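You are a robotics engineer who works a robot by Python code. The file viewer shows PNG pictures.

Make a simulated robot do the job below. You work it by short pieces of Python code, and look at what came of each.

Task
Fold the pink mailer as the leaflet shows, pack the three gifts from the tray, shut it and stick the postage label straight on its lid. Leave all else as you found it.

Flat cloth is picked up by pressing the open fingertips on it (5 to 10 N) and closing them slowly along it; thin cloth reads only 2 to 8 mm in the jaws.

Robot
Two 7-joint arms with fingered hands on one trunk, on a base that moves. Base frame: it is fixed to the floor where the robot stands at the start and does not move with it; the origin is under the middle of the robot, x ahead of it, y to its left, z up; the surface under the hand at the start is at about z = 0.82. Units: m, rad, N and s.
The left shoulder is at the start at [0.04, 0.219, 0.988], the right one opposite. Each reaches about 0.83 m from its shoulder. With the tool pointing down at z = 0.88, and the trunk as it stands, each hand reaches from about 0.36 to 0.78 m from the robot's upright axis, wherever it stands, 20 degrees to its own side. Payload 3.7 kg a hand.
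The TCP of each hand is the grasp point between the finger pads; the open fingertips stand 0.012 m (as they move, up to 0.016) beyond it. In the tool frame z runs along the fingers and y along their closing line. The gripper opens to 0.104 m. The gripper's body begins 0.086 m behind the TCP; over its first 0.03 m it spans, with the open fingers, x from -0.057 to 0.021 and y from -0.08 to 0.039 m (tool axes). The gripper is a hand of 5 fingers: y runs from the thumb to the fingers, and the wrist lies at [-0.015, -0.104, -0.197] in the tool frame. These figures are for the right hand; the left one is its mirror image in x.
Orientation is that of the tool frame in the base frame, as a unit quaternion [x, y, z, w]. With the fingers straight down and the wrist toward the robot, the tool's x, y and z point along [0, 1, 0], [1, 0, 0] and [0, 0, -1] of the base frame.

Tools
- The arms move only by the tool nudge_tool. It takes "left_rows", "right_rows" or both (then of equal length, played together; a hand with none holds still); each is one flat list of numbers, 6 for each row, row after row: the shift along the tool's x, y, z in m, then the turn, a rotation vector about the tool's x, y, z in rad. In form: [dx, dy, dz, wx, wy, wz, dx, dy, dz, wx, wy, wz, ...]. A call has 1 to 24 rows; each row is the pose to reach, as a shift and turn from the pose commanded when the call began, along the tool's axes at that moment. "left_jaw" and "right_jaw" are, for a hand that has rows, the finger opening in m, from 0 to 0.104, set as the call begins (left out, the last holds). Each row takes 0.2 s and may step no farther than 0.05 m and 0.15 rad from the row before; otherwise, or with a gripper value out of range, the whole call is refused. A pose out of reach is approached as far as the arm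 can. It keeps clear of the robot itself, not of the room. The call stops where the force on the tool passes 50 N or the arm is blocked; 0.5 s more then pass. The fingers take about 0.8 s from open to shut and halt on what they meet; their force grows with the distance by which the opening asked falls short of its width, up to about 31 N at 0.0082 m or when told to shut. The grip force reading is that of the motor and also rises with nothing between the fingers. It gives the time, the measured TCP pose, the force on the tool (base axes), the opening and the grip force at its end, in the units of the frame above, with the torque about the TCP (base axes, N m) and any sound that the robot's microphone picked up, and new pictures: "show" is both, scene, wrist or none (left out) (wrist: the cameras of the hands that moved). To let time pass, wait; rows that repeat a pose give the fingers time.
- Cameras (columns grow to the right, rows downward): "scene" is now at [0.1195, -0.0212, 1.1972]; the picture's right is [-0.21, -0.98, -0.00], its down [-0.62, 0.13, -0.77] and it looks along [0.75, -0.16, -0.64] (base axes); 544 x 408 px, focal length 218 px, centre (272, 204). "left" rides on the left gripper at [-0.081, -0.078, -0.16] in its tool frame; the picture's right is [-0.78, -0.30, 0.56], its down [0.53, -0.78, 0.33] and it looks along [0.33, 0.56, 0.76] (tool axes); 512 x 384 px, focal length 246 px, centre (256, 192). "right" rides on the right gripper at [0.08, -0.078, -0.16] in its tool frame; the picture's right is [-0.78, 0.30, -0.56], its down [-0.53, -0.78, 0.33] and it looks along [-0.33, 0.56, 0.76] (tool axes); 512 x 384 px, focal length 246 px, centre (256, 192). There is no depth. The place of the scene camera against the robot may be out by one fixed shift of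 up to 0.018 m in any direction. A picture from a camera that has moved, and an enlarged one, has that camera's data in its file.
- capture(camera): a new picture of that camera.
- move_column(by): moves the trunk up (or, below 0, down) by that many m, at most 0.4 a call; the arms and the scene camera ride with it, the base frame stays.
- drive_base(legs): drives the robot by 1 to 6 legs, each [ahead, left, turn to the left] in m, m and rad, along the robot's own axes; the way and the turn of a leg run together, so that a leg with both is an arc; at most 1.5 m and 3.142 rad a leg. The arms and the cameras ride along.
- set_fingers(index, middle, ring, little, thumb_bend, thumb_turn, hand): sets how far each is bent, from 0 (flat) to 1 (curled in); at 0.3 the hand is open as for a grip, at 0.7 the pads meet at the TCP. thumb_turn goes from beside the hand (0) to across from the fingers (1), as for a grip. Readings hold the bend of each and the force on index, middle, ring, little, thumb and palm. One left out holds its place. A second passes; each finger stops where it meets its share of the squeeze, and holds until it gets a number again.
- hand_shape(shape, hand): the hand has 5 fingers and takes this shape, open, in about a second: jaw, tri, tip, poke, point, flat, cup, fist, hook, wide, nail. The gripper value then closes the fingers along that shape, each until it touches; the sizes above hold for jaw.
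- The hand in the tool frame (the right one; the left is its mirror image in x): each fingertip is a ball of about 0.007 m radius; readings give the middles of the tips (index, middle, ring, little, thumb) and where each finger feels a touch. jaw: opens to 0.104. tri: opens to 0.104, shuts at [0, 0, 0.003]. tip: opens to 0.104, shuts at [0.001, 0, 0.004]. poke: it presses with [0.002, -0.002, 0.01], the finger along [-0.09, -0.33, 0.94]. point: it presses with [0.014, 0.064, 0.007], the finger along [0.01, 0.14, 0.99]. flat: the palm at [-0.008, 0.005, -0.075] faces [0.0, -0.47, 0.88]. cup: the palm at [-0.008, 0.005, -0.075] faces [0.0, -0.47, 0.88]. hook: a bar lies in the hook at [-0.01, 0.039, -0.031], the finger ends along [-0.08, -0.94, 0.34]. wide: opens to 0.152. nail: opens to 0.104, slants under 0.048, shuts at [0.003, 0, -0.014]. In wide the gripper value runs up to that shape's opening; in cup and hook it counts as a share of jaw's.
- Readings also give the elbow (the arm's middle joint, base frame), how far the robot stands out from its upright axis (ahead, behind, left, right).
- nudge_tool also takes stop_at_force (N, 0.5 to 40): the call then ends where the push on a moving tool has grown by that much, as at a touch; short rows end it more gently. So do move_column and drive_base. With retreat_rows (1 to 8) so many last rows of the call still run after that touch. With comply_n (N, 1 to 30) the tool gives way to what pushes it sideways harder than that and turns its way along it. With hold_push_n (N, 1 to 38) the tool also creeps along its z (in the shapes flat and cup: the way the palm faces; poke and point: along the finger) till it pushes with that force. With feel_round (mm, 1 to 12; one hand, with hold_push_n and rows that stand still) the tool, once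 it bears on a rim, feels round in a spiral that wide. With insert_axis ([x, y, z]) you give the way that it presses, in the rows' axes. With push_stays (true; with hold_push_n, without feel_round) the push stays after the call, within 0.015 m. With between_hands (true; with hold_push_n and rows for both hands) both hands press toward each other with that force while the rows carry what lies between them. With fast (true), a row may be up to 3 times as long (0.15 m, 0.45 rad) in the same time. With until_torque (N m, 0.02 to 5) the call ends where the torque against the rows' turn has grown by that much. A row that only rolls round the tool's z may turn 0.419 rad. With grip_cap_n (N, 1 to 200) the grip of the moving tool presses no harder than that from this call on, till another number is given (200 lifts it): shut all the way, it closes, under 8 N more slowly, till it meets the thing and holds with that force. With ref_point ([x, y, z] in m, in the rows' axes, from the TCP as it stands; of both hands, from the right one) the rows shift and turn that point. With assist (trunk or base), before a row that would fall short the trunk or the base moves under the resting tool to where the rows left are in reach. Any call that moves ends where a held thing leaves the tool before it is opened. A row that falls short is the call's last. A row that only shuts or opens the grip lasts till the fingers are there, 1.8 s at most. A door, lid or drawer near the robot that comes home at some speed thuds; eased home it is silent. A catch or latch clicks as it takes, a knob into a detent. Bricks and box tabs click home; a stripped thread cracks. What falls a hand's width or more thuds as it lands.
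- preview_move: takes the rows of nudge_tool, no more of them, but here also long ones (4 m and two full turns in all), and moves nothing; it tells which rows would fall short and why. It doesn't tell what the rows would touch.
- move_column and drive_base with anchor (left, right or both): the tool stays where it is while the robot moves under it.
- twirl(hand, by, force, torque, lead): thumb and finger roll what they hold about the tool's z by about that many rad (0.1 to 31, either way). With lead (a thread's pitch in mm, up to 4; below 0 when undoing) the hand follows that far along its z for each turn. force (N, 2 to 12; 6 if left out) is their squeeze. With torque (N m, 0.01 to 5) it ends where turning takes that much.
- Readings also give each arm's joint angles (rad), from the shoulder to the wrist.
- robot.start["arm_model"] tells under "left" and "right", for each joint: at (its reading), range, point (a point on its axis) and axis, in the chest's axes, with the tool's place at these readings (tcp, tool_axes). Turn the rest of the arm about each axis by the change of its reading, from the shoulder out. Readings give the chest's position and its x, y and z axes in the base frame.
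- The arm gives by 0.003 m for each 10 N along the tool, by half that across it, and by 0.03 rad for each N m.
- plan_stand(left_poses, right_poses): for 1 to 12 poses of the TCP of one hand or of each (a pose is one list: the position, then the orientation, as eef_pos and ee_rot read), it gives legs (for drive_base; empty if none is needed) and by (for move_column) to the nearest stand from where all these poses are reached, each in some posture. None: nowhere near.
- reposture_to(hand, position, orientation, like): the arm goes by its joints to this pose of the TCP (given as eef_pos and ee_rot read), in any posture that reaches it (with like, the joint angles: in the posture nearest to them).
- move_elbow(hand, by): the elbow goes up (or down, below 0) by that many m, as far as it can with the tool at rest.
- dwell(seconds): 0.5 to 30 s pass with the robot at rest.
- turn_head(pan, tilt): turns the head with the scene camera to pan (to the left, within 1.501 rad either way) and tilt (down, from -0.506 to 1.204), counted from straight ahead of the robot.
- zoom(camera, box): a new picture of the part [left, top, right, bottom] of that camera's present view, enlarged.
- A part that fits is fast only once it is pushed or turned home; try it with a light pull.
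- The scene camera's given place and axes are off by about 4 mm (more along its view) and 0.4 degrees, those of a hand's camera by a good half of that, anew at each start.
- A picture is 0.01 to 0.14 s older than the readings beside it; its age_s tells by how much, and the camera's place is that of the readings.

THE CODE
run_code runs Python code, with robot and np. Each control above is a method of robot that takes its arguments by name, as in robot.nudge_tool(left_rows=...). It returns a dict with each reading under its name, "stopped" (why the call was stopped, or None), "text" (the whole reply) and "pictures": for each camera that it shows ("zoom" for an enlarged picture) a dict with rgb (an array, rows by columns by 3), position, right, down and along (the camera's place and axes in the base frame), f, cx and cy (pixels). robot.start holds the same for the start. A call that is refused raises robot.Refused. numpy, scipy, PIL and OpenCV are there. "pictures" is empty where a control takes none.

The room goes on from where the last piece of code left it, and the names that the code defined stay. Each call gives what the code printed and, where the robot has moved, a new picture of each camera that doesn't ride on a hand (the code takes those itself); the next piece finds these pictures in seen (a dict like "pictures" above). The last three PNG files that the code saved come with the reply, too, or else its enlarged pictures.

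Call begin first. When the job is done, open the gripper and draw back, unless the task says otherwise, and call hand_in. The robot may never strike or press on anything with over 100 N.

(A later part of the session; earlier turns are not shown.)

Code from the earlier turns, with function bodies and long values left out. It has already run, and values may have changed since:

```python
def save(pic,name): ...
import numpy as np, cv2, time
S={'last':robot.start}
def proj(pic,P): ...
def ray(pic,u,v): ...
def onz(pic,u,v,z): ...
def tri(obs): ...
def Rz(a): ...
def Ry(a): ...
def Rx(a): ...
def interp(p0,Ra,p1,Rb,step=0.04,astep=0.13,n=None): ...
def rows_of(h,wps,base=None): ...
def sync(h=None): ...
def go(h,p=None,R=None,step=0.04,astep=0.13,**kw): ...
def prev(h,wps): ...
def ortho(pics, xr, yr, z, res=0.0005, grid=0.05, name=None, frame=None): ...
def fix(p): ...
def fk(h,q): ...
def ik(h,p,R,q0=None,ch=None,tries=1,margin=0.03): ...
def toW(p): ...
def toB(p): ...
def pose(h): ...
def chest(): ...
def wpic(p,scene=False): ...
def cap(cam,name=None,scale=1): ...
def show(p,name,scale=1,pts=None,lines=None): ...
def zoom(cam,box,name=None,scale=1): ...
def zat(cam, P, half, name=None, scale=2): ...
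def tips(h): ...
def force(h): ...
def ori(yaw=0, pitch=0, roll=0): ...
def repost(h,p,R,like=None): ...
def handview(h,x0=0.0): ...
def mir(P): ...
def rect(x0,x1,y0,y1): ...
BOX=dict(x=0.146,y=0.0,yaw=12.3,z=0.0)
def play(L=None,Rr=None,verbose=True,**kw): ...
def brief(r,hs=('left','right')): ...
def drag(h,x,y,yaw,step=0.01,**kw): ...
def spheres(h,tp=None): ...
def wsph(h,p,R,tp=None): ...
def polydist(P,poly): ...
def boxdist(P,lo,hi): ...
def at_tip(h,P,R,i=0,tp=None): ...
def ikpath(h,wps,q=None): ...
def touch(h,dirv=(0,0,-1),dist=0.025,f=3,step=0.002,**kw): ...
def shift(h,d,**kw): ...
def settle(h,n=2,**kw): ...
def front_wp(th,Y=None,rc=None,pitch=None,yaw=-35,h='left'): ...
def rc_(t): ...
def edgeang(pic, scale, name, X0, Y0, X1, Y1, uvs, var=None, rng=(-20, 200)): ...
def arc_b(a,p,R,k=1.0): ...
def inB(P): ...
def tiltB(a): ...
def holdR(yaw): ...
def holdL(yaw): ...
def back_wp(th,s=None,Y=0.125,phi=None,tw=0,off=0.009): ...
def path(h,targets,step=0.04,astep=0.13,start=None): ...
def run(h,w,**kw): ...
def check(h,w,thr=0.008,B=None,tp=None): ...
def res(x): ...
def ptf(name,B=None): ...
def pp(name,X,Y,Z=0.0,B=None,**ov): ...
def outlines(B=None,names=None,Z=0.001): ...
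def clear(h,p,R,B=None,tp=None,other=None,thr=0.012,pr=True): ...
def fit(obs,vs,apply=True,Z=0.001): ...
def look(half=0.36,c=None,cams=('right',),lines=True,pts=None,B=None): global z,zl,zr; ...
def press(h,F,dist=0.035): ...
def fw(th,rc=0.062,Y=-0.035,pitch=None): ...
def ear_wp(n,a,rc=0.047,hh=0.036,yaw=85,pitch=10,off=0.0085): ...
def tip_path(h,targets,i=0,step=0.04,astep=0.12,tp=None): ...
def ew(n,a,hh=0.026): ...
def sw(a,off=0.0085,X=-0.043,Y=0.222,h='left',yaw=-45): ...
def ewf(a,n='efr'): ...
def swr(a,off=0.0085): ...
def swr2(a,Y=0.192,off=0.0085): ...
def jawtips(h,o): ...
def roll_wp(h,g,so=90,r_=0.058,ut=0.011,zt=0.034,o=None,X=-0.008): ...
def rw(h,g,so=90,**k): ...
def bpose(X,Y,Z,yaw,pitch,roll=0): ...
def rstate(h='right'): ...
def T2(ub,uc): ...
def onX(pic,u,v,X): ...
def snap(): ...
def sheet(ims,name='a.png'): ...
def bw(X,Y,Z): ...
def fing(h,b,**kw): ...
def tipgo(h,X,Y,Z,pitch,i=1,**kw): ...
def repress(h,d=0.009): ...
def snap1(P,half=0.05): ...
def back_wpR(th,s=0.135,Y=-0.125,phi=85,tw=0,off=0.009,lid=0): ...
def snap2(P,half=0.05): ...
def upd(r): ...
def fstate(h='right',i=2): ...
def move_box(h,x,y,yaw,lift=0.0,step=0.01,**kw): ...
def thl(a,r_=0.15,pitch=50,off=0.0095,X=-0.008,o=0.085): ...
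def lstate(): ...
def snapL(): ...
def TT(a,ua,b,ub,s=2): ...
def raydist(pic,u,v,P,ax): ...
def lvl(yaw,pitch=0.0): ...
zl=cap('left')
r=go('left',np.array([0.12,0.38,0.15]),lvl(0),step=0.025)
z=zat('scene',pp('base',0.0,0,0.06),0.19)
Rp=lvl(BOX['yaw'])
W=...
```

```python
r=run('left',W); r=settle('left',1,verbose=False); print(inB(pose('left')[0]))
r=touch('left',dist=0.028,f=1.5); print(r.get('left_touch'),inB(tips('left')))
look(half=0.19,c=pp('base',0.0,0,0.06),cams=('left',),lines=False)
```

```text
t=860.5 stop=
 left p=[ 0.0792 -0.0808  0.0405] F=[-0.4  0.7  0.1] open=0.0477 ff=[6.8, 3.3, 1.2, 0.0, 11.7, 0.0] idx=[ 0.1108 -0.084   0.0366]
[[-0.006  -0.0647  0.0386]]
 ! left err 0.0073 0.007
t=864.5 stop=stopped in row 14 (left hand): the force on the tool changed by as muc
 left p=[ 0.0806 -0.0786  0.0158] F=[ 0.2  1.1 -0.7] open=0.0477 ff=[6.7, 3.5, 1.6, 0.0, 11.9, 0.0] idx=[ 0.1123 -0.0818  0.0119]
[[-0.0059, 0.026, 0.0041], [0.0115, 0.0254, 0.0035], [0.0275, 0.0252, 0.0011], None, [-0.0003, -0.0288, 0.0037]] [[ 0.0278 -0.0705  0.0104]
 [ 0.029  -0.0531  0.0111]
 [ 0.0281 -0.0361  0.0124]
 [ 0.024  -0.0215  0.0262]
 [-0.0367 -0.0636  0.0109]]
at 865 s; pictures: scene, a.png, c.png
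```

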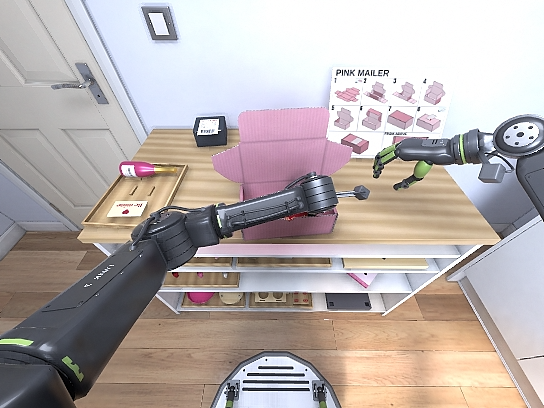

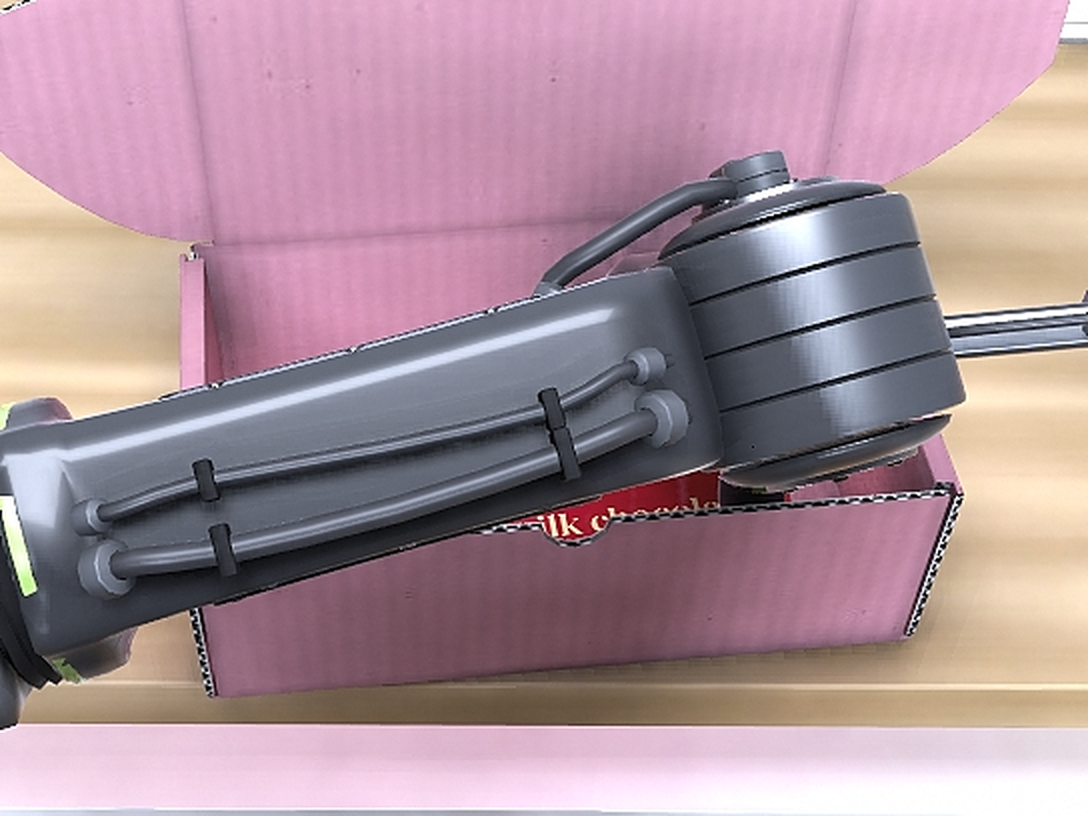

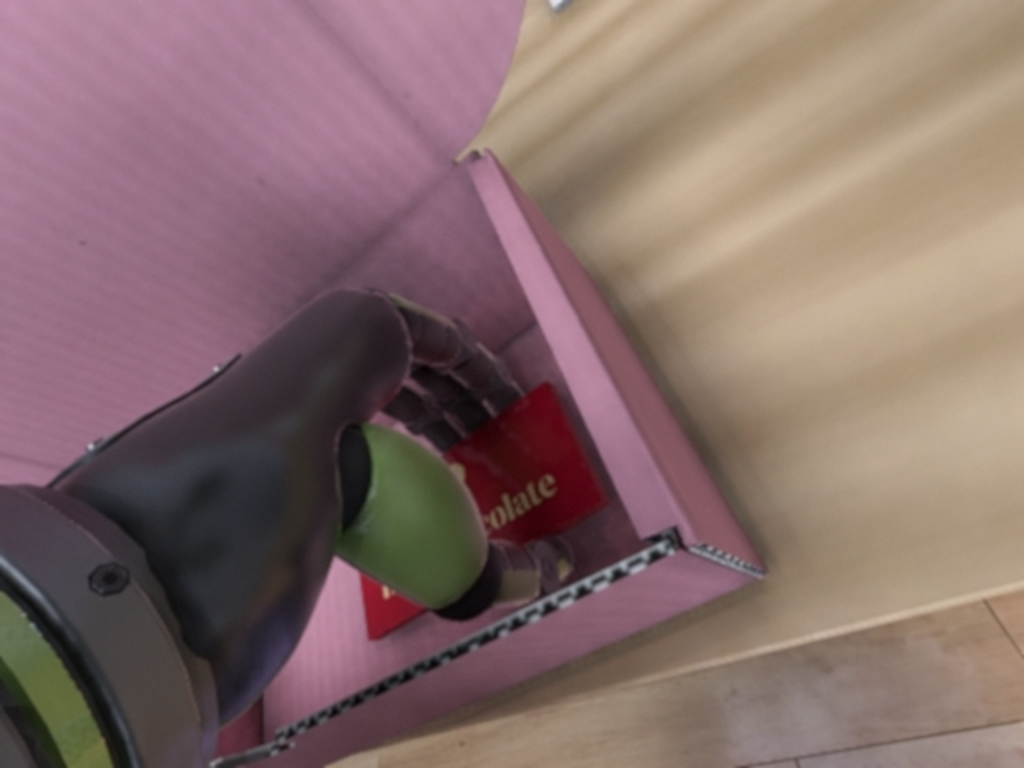

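```python
r=settle('left',4,left_jaw=0.066); sync('left')
W=path('left',[(bw(-0.003,-0.064,0.03),Rp),(bw(-0.004,-0.064,0.13),Rp),(bw(-0.012,0.05,0.135),lvl(-5)),(bw(-0.012,0.22,0.14),lvl(-15)),(np.array([0.096,0.445,0.11]),lvl(1.5))],step=0.03)
r=run('left',W,left_jaw=0.066)
pg=np.array([0.0962,0.450,0.018]); Rg=lvl(1.5)
r=run('left',path('left',[(pg+[0,0,0.022],Rg)],step=0.02),left_jaw=0.074); r=settle('left',2); print(tips('left'))
zl=zoom('left',[200,130,420,380]); show(zl,'b.png',2,pts=[np.r_[t[:2],0.015] for t in tips('left')])
z=zat('scene',pp('base',0.0,0,0.06),0.19); show(z,'a.png',2)
```

```text
t=866.1 stop=
 left p=[ 0.0806 -0.0785  0.0156] F=[ 0.4  0.5 -0.5] open=0.0657 ff=[0.0, 0.0, 0.1, 0.1, 0.0, 0.1] idx=[ 0.1209 -0.0801  0.0123]
t=872.0 stop=
 left p=[0.0951 0.4445 0.1066] F=[-0.8 -0.7  0.3] open=0.0657 ff=[0.1, 0.0, 0.0, 0.1, 0.1, 0.1] idx=[0.1351 0.4398 0.1034]
t=874.0 stop=
 left p=[0.0953 0.4499 0.0374] F=[-0.2 -0.4  0.4] open=0.0728 ff=[0.0, 0.1, 0.0, 0.1, 0.1, 0.1] idx=[0.1399 0.4454 0.0342]
t=874.5 stop=
 left p=[0.0954 0.4499 0.0374] F=[ 0.1 -0.3 -0.2] open=0.0728 ff=[0.1, 0.1, 0.0, 0.0, 0.0, 0.0] idx=[0.14   0.4454 0.0342]
[[0.14   0.4454 0.0342]
 [0.1394 0.4619 0.0335]
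 [0.1388 0.4789 0.0381]
 [0.138  0.4938 0.0505]
 [0.051  0.449  0.0332]]
at 875 s; pictures: scene, b.png, a.png
```

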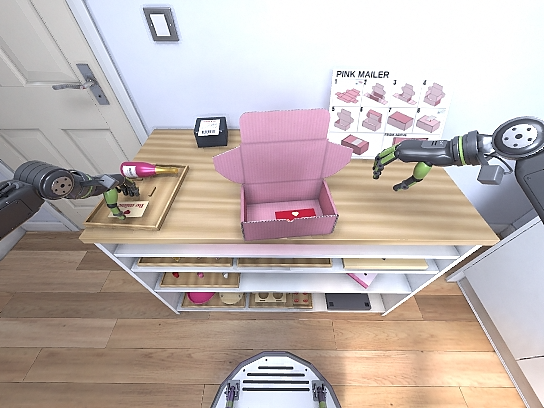

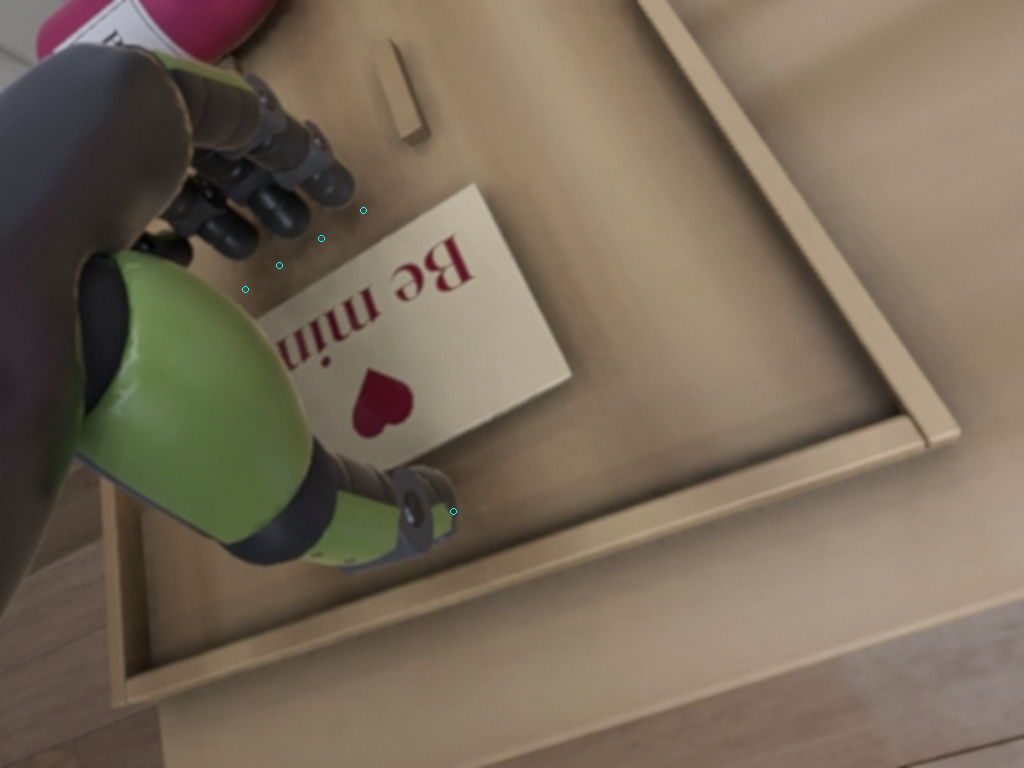

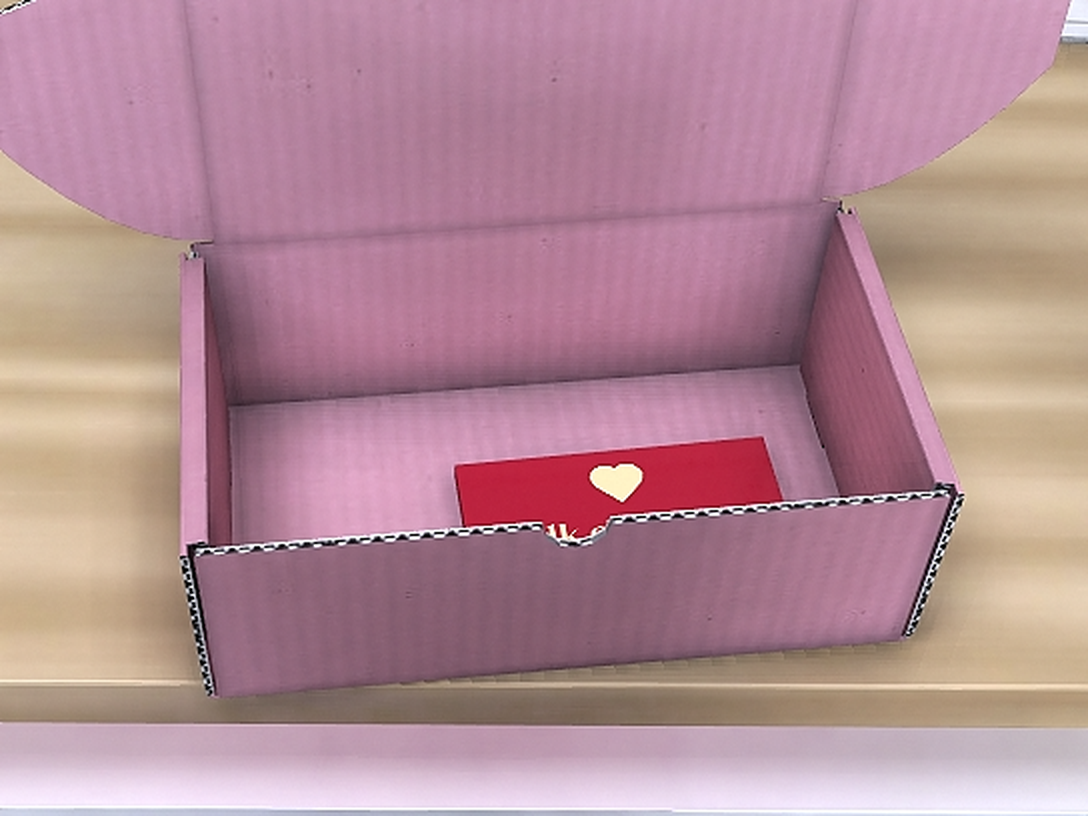

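```python
r=shift('left',[0.002,0,0],verbose=False)
r=settle('left',3,left_jaw=0.068,verbose=False); print(tips('left'))
r=touch('left',dist=0.026,f=1.5); print(r.get('left_touch'),tips('left')[:,2])
zl=zoom('left',[200,130,420,380]); show(zl,'b.png',2,pts=[np.r_[t[:2],0.015] for t in tips('left')])
z=zat('scene',pg,0.09); show(z,'a.png',2)
```

```text
[[0.1375 0.4446 0.0344]
 [0.1369 0.4617 0.0335]
 [0.1378 0.4795 0.0373]
 [0.1353 0.4927 0.0484]
 [0.055  0.4494 0.0336]]
 ! left err 0.0050 0.006
t=879.0 stop=stopped in row 12 (left hand): the force on the tool changed by as muc
 left p=[0.0967 0.4502 0.0188] F=[ 0.8 -0.   0.7] open=0.0674 ff=[0.0, 0.2, 0.0, 0.0, 0.7, 0.0] idx=[0.1379 0.445  0.0159]
[None, None, None, None, [-0.0044, -0.0476, 0.0108]] [0.0159 0.015  0.0188 0.0299 0.0152]
at 879 s; pictures: scene, b.png, a.png
```

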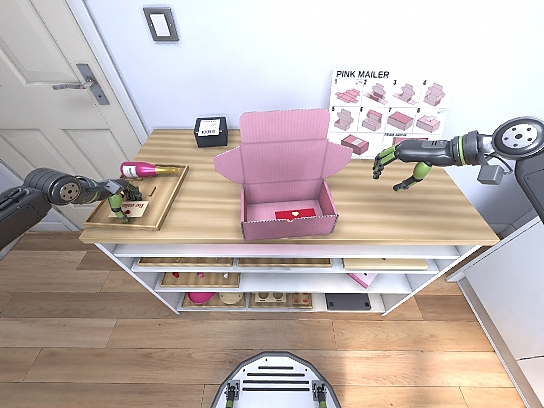

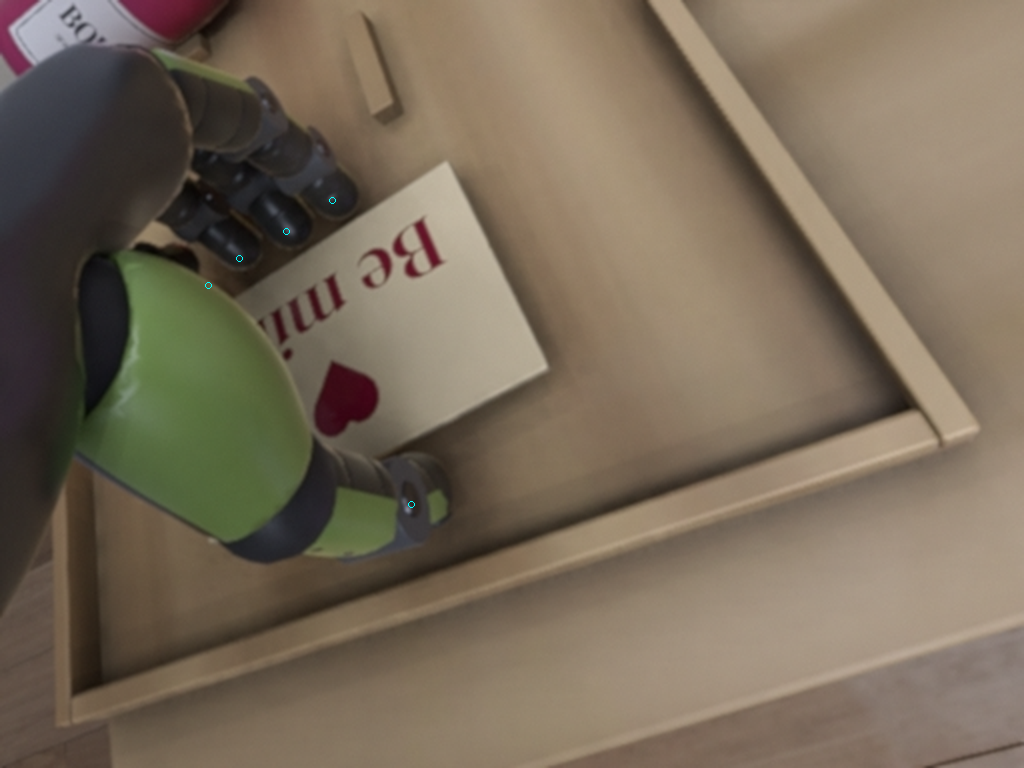

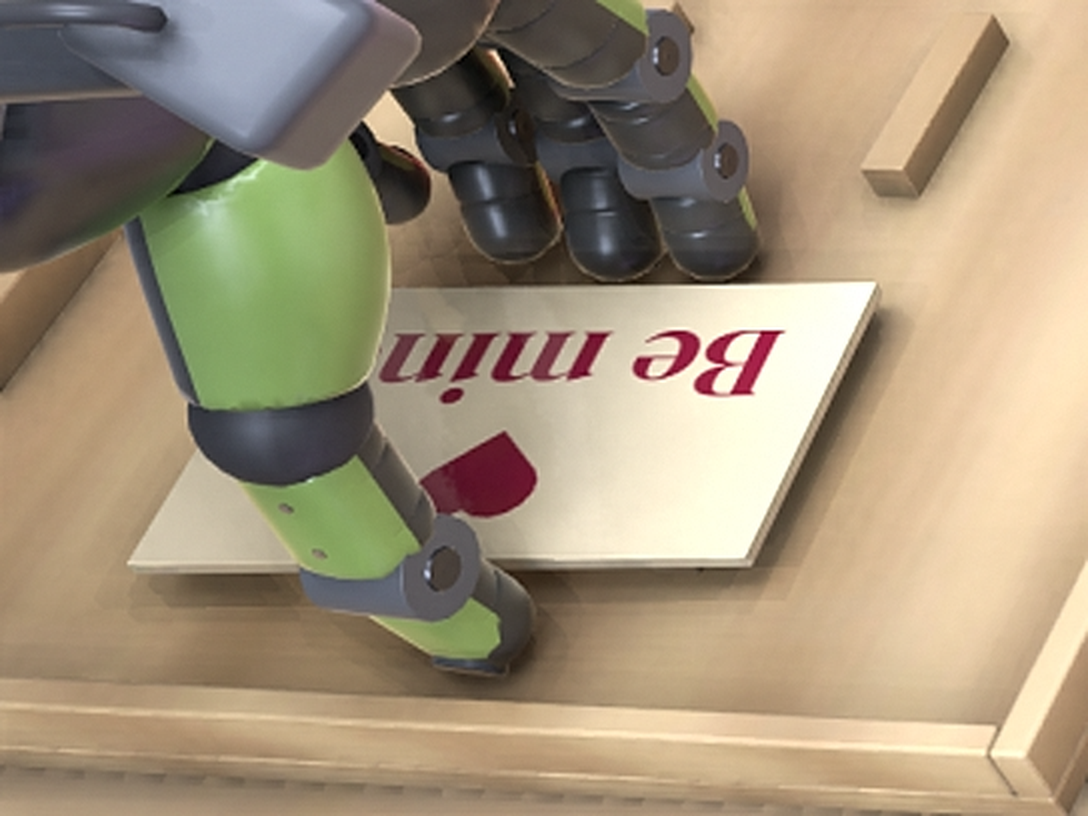

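```python
r=shift('left',[0,0,-0.0015],verbose=False)
r=settle('left',7,left_jaw=0.04,grip_cap_n=5); print(r.get('left_touch'))
r=shift('left',[0,0,0.03],step=0.005); print(r.get('left_touch'))
zl=zoom('left',[200,130,420,380]); show(zl,'b.png',2)
z=zat('scene',pose('left')[0],0.09); show(z,'a.png',2)
```

```text
t=880.9 stop=
 left p=[0.0966 0.4493 0.0184] F=[-1.7 -0.4  2.1] open=0.0555 ff=[2.1, 1.4, 0.5, 0.1, 7.2, 0.1] idx=[0.1307 0.444  0.0146]
[[-0.0063, 0.0289, 0.0041], [0.0113, 0.0285, 0.0029], [0.0279, 0.0279, -0.0004], None, [-0.0019, -0.0364, 0.0062]]
t=882.4 stop=
 left p=[0.097  0.45   0.0473] F=[-0.5  0.8  0.1] open=0.0555 ff=[2.4, 1.7, 0.9, 0.0, 5.1, 0.0] idx=[0.1311 0.4447 0.0437]
[[-0.0058, 0.0293, 0.0033], [0.0113, 0.0294, 0.0034], [0.0276, 0.0278, 0.0014], None, [0.0001, -0.0312, 0.0026]]
at 882 s; pictures: scene, b.png, a.png
```

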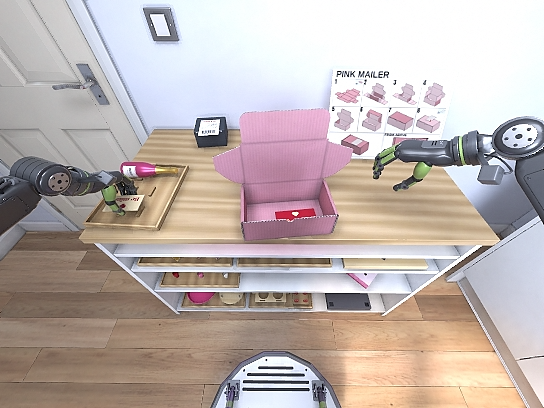

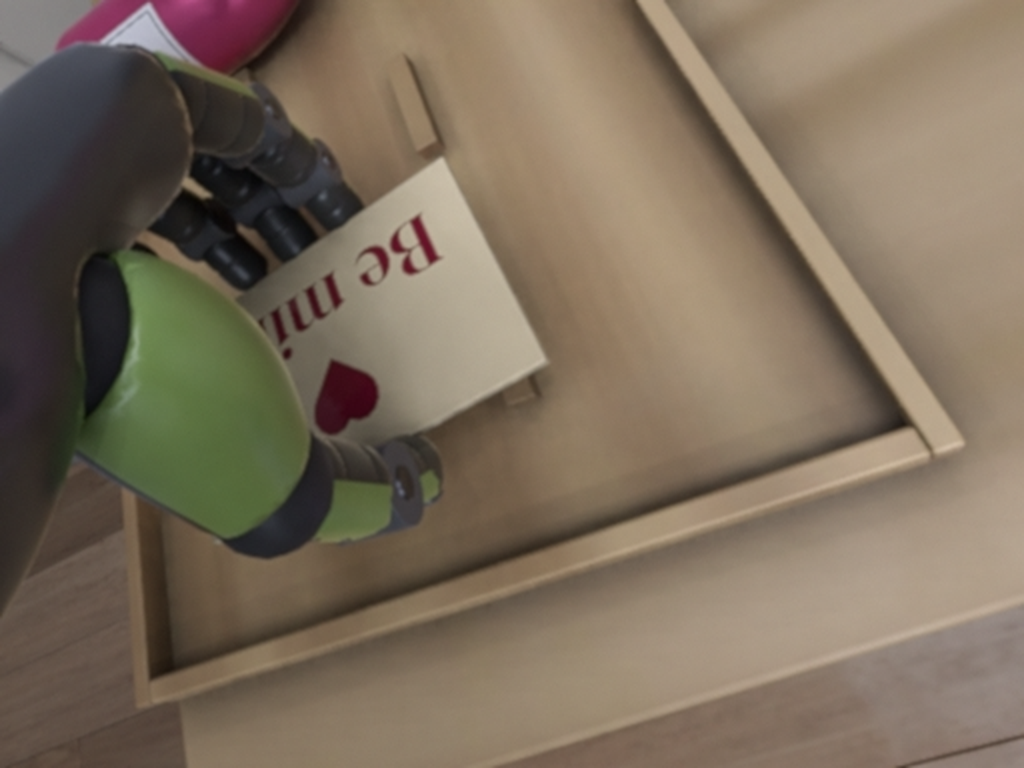

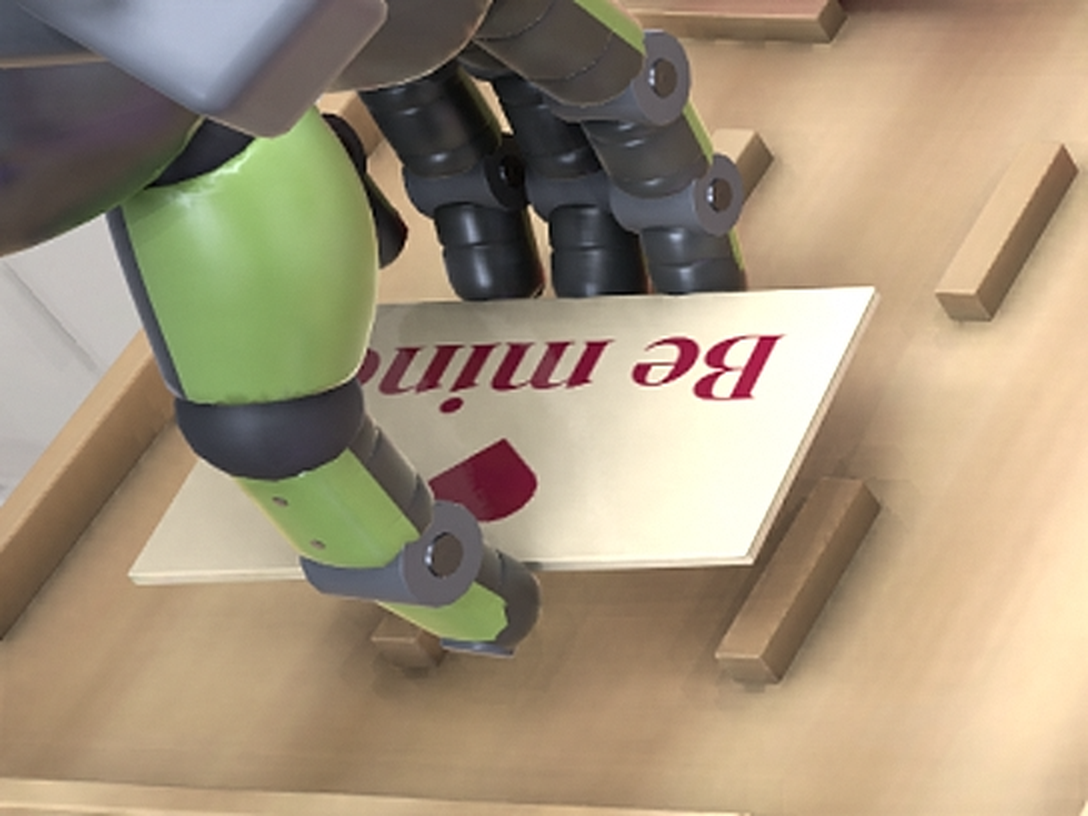

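```python
fit([(zA_:=z0,2,'base',-0.0685,-0.1245,908,636)] ,['x'],apply=False) if False else None
BOX['y']+=0.002
W=path('left',[(np.array([0.09,0.43,0.13]),lvl(0)),(bw(-0.012,0.22,0.14),lvl(-15)),(bw(-0.012,0.05,0.135),lvl(-5)),(bw(-0.004,-0.052,0.13),Rp),(bw(-0.003,-0.052,0.035),Rp)],step=0.03)
r=run('left',W); r=settle('left',1,verbose=False); print(inB(pose('left')[0]))
if not r['bad']:
    r=touch('left',dist=0.028,f=1.5); print(r.get('left_touch'),inB(tips('left')))
zl=cap('left'); show(zl,'b.png',2)
```

```text
t=888.9 stop=
 left p=[ 0.0812 -0.0653  0.0358] F=[-0.2  0.  -0.1] open=0.0554 ff=[2.6, 1.4, 0.8, 0.1, 4.8, 0.0] idx=[ 0.1163 -0.0676  0.0323]
[[-0.0016 -0.0526  0.0338]]
 ! left err 0.0067 0.004
t=892.0 stop=stopped in row 12 (left hand): the force on the tool changed by as muc
 left p=[ 0.081 -0.066  0.015] F=[-0.2  0.1  0.7] open=0.0546 ff=[2.4, 1.6, 0.9, 0.0, 5.5, 0.0] idx=[ 0.1161 -0.0683  0.0115]
[[-0.0061, 0.0286, 0.0043], [0.0114, 0.0287, 0.0049], [0.0285, 0.0283, 0.0009], None, [-0.0003, -0.0318, 0.0035]] [[ 0.0328 -0.0595  0.01  ]
 [ 0.0325 -0.0421  0.0095]
 [ 0.0325 -0.0258  0.0142]
 [ 0.0284 -0.0113  0.027 ]
 [-0.0376 -0.0533  0.0099]]
at 892 s; pictures: scene, b.png
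```

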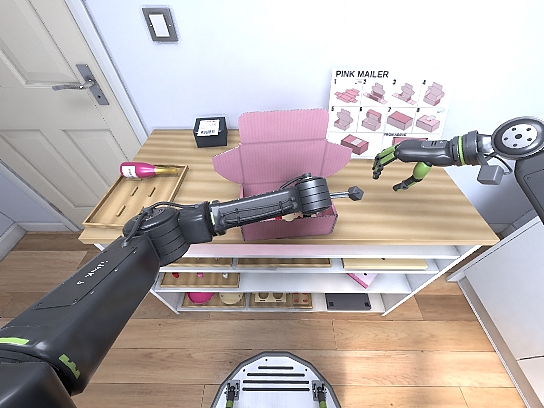

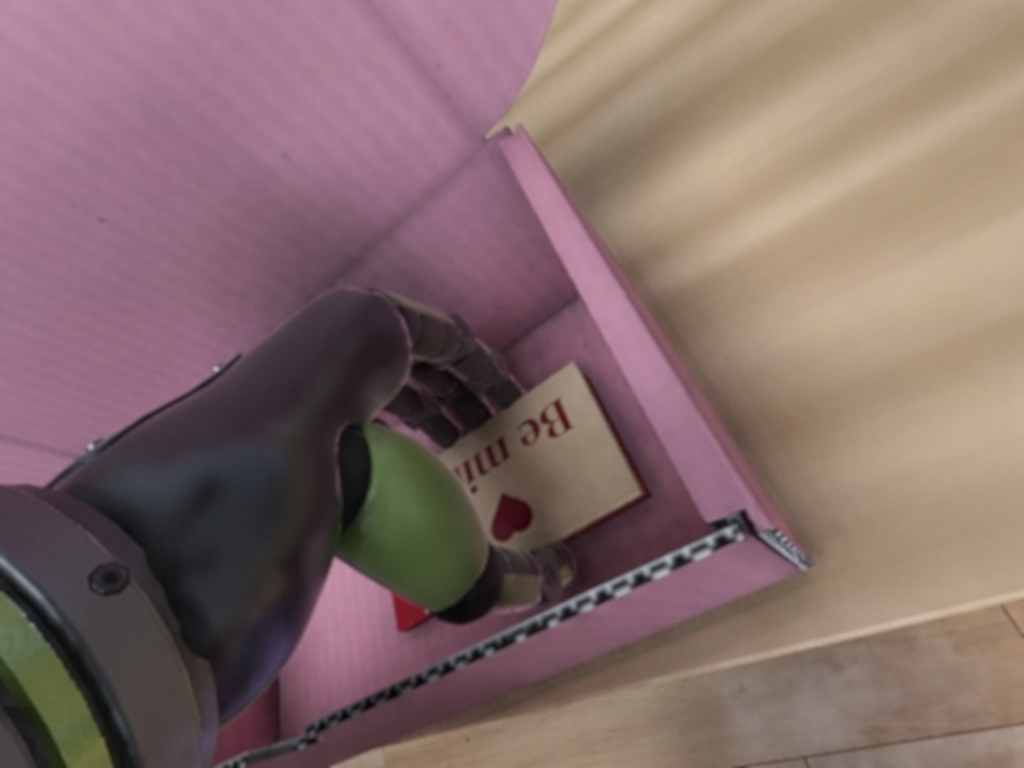

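```python
print(S['last']['left_bend'])
r=shift('left',[0,0,0.001],verbose=False)
r=upd(robot.set_fingers(thumb_bend=0.385,hand='left')); print(inB(tips('left')),r['left_finger forces'])
r=upd(robot.set_fingers(index=0.56,middle=0.56,ring=0.56,little=0.56,hand='left')); print(inB(tips('left')),r['left_finger forces'])
sync('left'); t1=tips('left')[1]
r=go('left',*at_tip('left',t1+[0,0,0.0005],lvl(BOX['yaw'],-10),1),astep=0.04); print(inB(tips('left')))
r=upd(robot.set_fingers(index=0.63,middle=0.63,ring=0.63,little=0.6,hand='left')); print(inB(tips('left')),r['left_finger forces'])
zl=cap('left'); show(zl,'b.png',2)
```

```text
[0.49, 0.49, 0.49, 0.53, 0.5, 1.0]
[[ 0.0335 -0.0593  0.0101]
 [ 0.0331 -0.0419  0.0095]
 [ 0.0333 -0.0255  0.0135]
 [ 0.029  -0.0111  0.0271]
 [-0.0481 -0.0512  0.0093]] [0.1, 0.1, 0.1, 0.0, 0.0, 0.0]
[[ 0.0267 -0.0592  0.01  ]
 [ 0.0279 -0.0425  0.0107]
 [ 0.0248 -0.0251  0.0125]
 [ 0.0267 -0.0111  0.0264]
 [-0.0482 -0.0513  0.0093]] [0.2, 0.0, 0.1, 0.0, 0.1, 0.0]
t=896.2 stop=
 left p=[ 0.0815 -0.0659  0.0206] F=[-0.4  0.1 -0.1] open=0.0588 ff=[0.3, 0.7, 0.1, 0.0, 1.0, 0.1] idx=[ 0.1065 -0.0679  0.0138]
[[ 0.0233 -0.058   0.0123]
 [ 0.0225 -0.0428  0.0111]
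 [ 0.024  -0.025   0.0133]
 [ 0.0284 -0.011   0.0267]
 [-0.0489 -0.0514  0.0238]]
[[ 0.0204 -0.0598  0.0121]
 [ 0.0199 -0.0418  0.0106]
 [ 0.0189 -0.0258  0.0139]
 [ 0.0234 -0.0095  0.0278]
 [-0.0508 -0.0505  0.0243]] [0.6, 0.6, 0.8, 0.0, 1.3, 0.1]
at 897 s; pictures: scene, b.png
```

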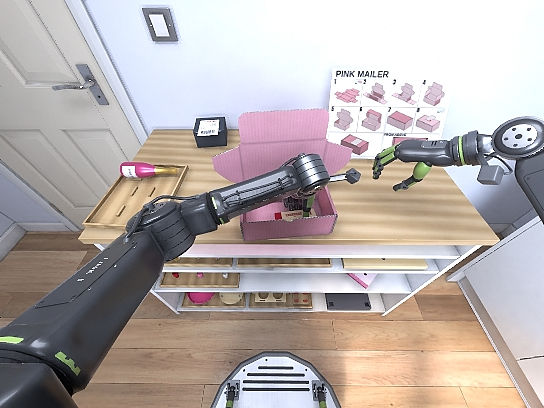

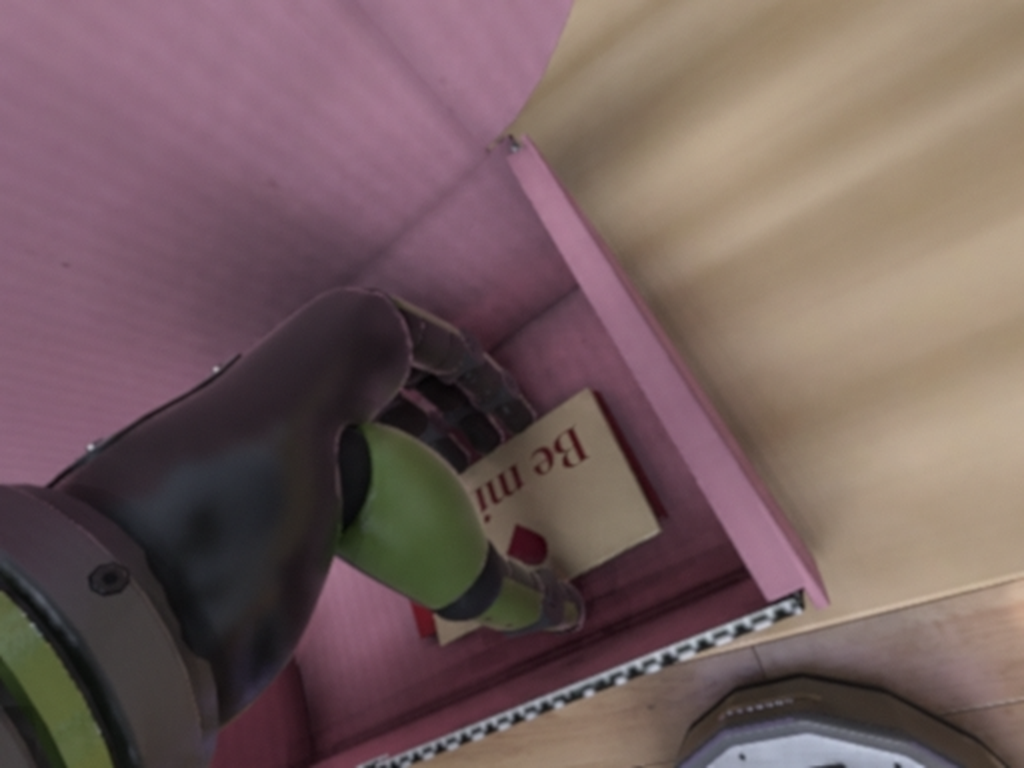

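```python
r=S['last']; print(r.get('left_touch'),r['left_bend'],force('left'))
for uv in [(590,390),(661,531),(440,643),(667,517)]:
    print(inB(onz(zl,uv[0]/2,uv[1]/2,0.012)))
z=zat('scene',pp('base',0.0,0,0.06),0.19); show(z,'a.png',2,lines=outlines(None,['base','f','b']))
```

```text
[[-0.007, 0.0169, 0.0048], [0.0115, 0.0179, 0.0085], [0.0274, 0.0153, 0.0051], None, [0.0029, -0.0424, 0.0041]] [0.58, 0.57, 0.6, 0.6, 0.35, 1.0] [-0.2595 -0.3642  0.3   ]
[[ 0.0188 -0.09    0.0105]]
[[-0.0395 -0.0886  0.0105]]
[[-0.0412  0.0161  0.0105]]
[[-0.0363 -0.0928  0.0105]]
at 897 s; pictures: a.png
```

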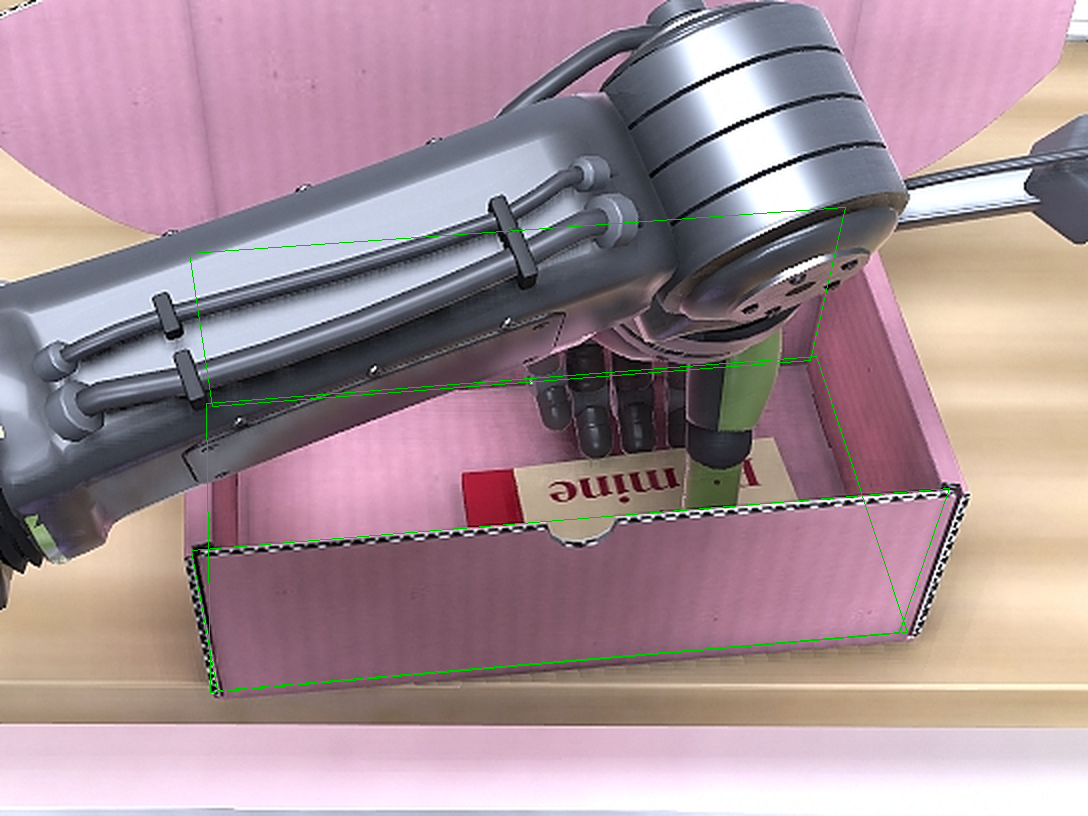

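```python
r=upd(robot.set_fingers(index=0.52,middle=0.52,ring=0.52,little=0.52,hand='left')); print(inB(tips('left')),r['left_finger forces'])
r=upd(robot.set_fingers(thumb_bend=0.42,hand='left')); print(r['left_finger forces'])
for b_ in (0.6,0.68):
    r=upd(robot.set_fingers(index=b_,middle=b_,ring=b_,little=0.58,hand='left')); print(inB(tips('left')),r['left_finger forces'],r.get('left_touch'))
zl=cap('left'); show(zl,'b.png',2)
```

```text
[[ 0.027  -0.059   0.0097]
 [ 0.0257 -0.042   0.0097]
 [ 0.0243 -0.0261  0.015 ]
 [ 0.0313 -0.0109  0.025 ]
 [-0.051  -0.0505  0.0243]] [0.0, 0.0, 0.0, 0.0, 0.1, 0.1]
[0.1, 0.0, 0.0, 0.1, 0.0, 0.1]
[[ 0.0212 -0.0595  0.0116]
 [ 0.0218 -0.0419  0.011 ]
 [ 0.0231 -0.0249  0.0145]
 [ 0.0263 -0.0096  0.0263]
 [-0.0458 -0.0506  0.0239]] [0.1, 0.0, 0.0, 0.1, 0.0, 0.0] None
[[ 0.0147 -0.0609  0.0136]
 [ 0.0149 -0.0415  0.0108]
 [ 0.0165 -0.0249  0.0145]
 [ 0.0255 -0.0097  0.0263]
 [-0.0465 -0.052   0.0239]] [0.0, 0.2, 0.0, 0.1, 0.0, 0.0] None
at 902 s; pictures: scene, b.png
```

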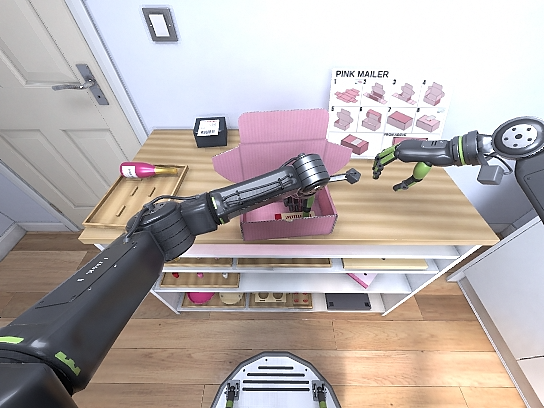

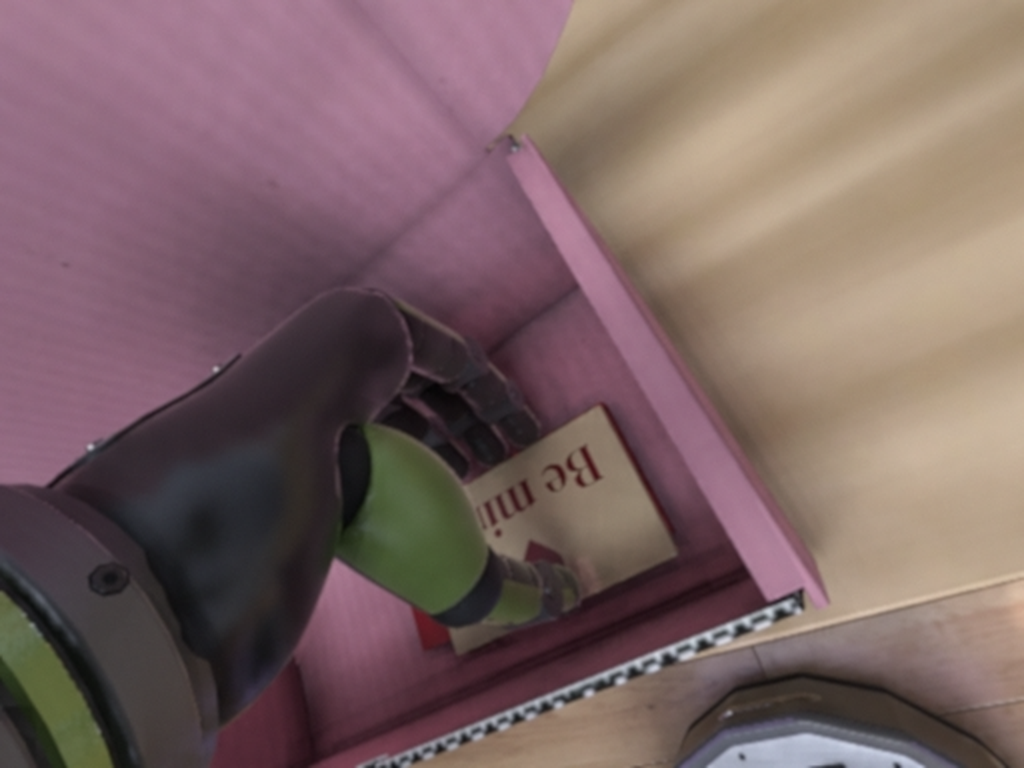

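```python
r=upd(robot.set_fingers(index=0.6,middle=0.6,ring=0.6,hand='left'))
sync('left')
W=path('left',[(bw(-0.004,-0.052,0.045),lvl(BOX['yaw'],-4)),(bw(-0.004,-0.052,0.13),Rp),(bw(-0.012,0.05,0.135),lvl(-5)),(bw(-0.012,0.22,0.14),lvl(-15))],step=0.03)
r=run('left',W)
pb=np.array([0.2575,0.487,0.032]); Rb_=ori(-1,15)
W=path('left',[(np.array([0.16,0.46,0.14]),ori(-5,15)),(pb+[0,0,0.075],Rb_)],step=0.04); check('left',W+path('left',[(pb,Rb_)],start=W[-1]),tp=jawtips('left',0.08))
r=run('left',W,left_jaw=0.08); r=settle('left',2)
z=zat('scene',pp('base',0.0,0,0.06),0.19); show(z,'a.png',2,lines=outlines(None,['base','f','b']))
zl=cap('left'); show(zl,'b.png',2,pts=[pb+[0,d,0] for d in (-0.13,-0.06,0,0.06)])
```

```text
t=907.2 stop=
 left p=[0.0448 0.2058 0.141 ] F=[0.3 0.8 0.2] open=0.0500 ff=[0.0, 0.0, 0.0, 0.0, 0.1, 0.1] idx=[0.0623 0.1947 0.1373]
12 [0.2575 0.487  0.032 ] table:thumbtip 8 tray:thumbtip 3 bottle:little2 5
every row is in reach
t=910.6 stop=
 left p=[0.2609 0.4863 0.1069] F=[ 0.4  0.  -0.8] open=0.0801 ff=[0.1, 0.1, 0.0, 0.1, 0.2, 0.0] idx=[0.307  0.479  0.1155]
t=911.8 stop=
 left p=[0.2591 0.4876 0.1086] F=[ 0.3 -0.6  0.6] open=0.0801 ff=[0.0, 0.1, 0.0, 0.0, 0.0, 0.0] idx=[0.3052 0.4803 0.1172]
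at 912 s; pictures: scene, a.png, b.png
```

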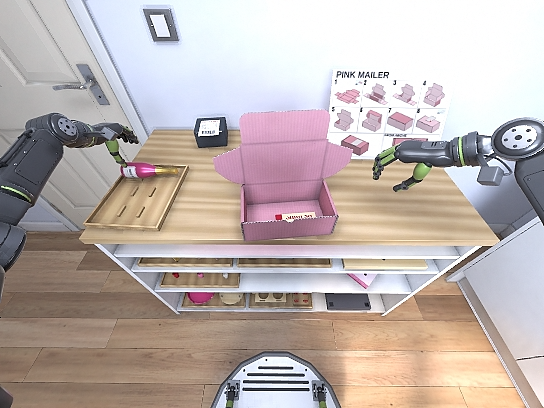

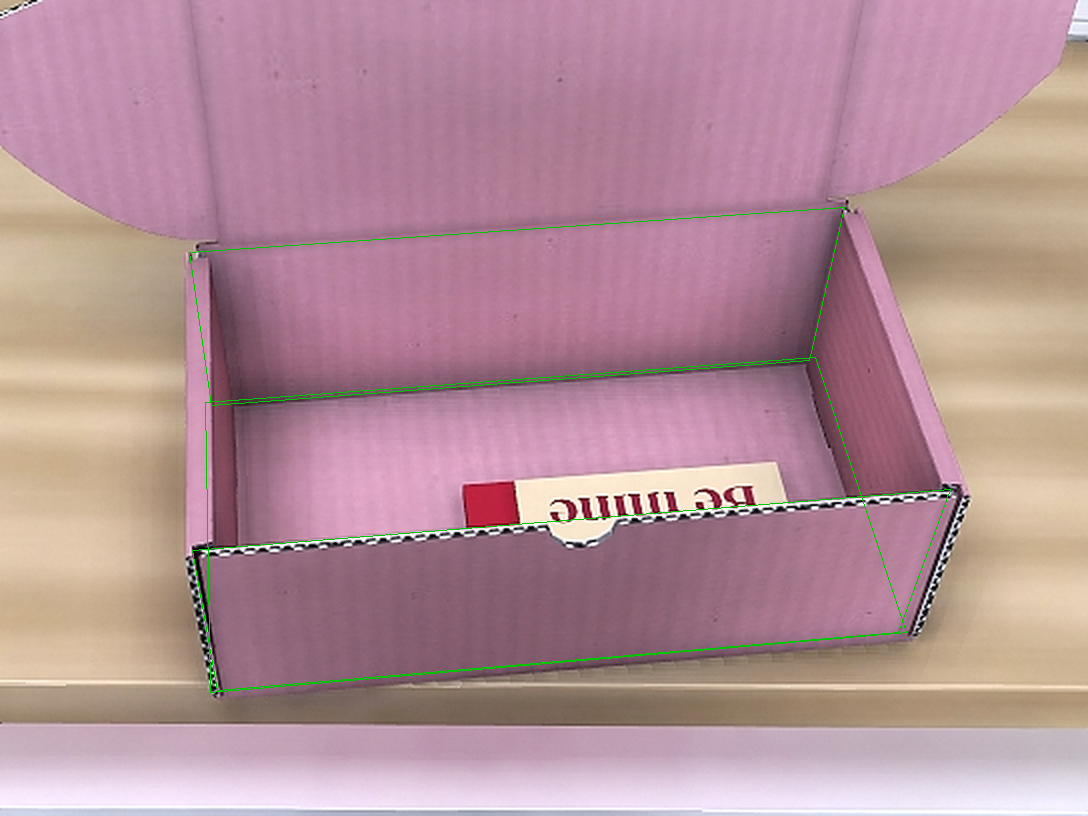

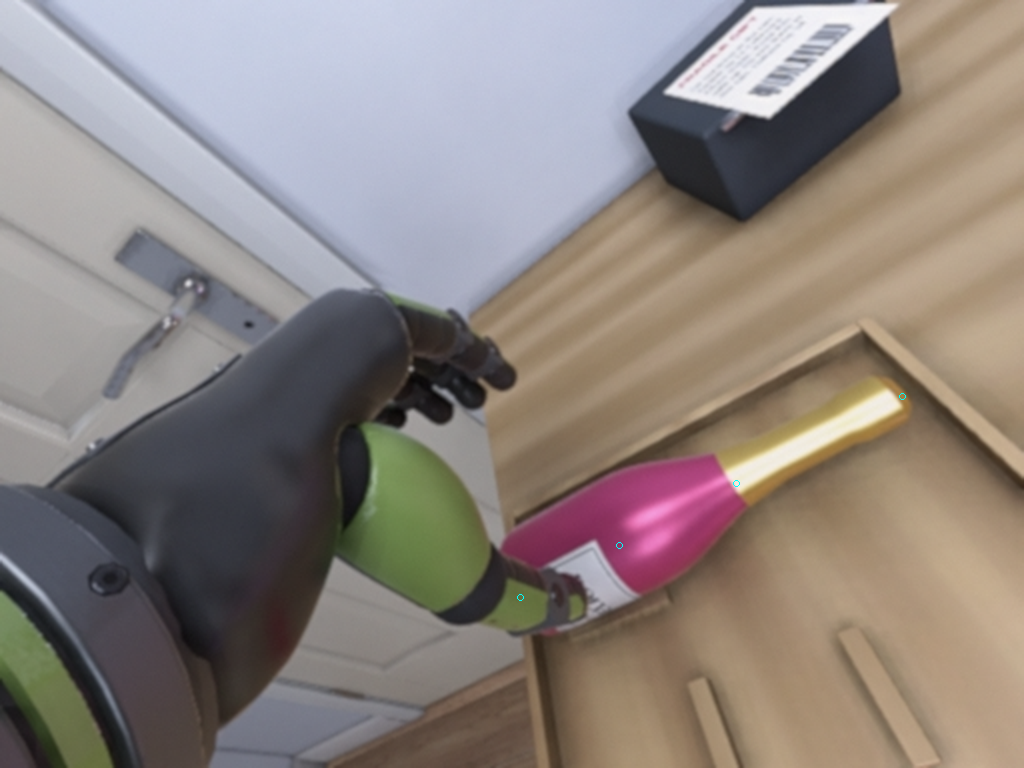

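```python
pb=np.array([0.2585,0.485,0.032]); Rb_=ori(-1,13)
r=go('left',pb+[0,0,0.045],Rb_,step=0.015,left_jaw=0.074)
r=go('left',pb,Rb_,step=0.005,stop_at_force=4); print(r.get('left_touch'))
r=settle('left',6,left_jaw=0.0,grip_cap_n=28); print(r.get('left_touch'))
r=shift('left',[0,0,0.025],step=0.005); r=settle('left',2); print(r.get('left_touch'),r['left_torque'])
zl=cap('left'); show(zl,'b.png',2)
z=zat('scene',pose('left')[0]+[0,-0.03,0],0.13); show(z,'a.png',2)
```

```text
t=912.9 stop=
 left p=[0.2642 0.4855 0.0769] F=[0.5 0.5 0. ] open=0.0757 ff=[0.0, 0.1, 0.0, 0.0, 0.1, 0.0] idx=[0.3076 0.4776 0.0829]
t=915.3 stop=
 left p=[0.2615 0.4858 0.0312] F=[-0.5 -0.  -0.1] open=0.0761 ff=[0.0, 0.0, 0.0, 0.0, 0.0, 0.0] idx=[0.3049 0.4779 0.0372]
None
t=917.8 stop=
 left p=[0.2618 0.4855 0.0309] F=[1.8 1.9 0. ] open=0.0393 ff=[14.9, 8.8, 3.6, 2.2, 28.5, 0.0] idx=[0.2887 0.4787 0.0332]
[[-0.006, 0.0231, 0.0027], [0.0108, 0.0229, 0.0029], [0.0275, 0.024, 0.0001], [0.0424, 0.0225, -0.0103], [-0.001, -0.0304, 0.0018]]
t=919.2 stop=
 left p=[0.2612 0.4852 0.0564] F=[ 1.3 -0.2 -3.5] open=0.0389 ff=[14.3, 8.2, 3.8, 1.6, 27.9, 0.0] idx=[0.2882 0.4786 0.0586]
t=919.8 stop=
 left p=[0.2615 0.4848 0.0565] F=[ 0.7 -0.3 -3.8] open=0.0385 ff=[14.1, 8.4, 4.2, 1.9, 28.4, 0.1] idx=[0.2884 0.4782 0.0587]
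[[-0.0062, 0.0226, 0.0021], [0.0113, 0.0225, 0.0033], [0.027, 0.0221, 0.0], [0.0421, 0.0211, -0.0101], [-0.0014, -0.0299, 0.0013]] [0.01, -0.03, 0.01]
at 920 s; pictures: scene, b.png, a.png
```

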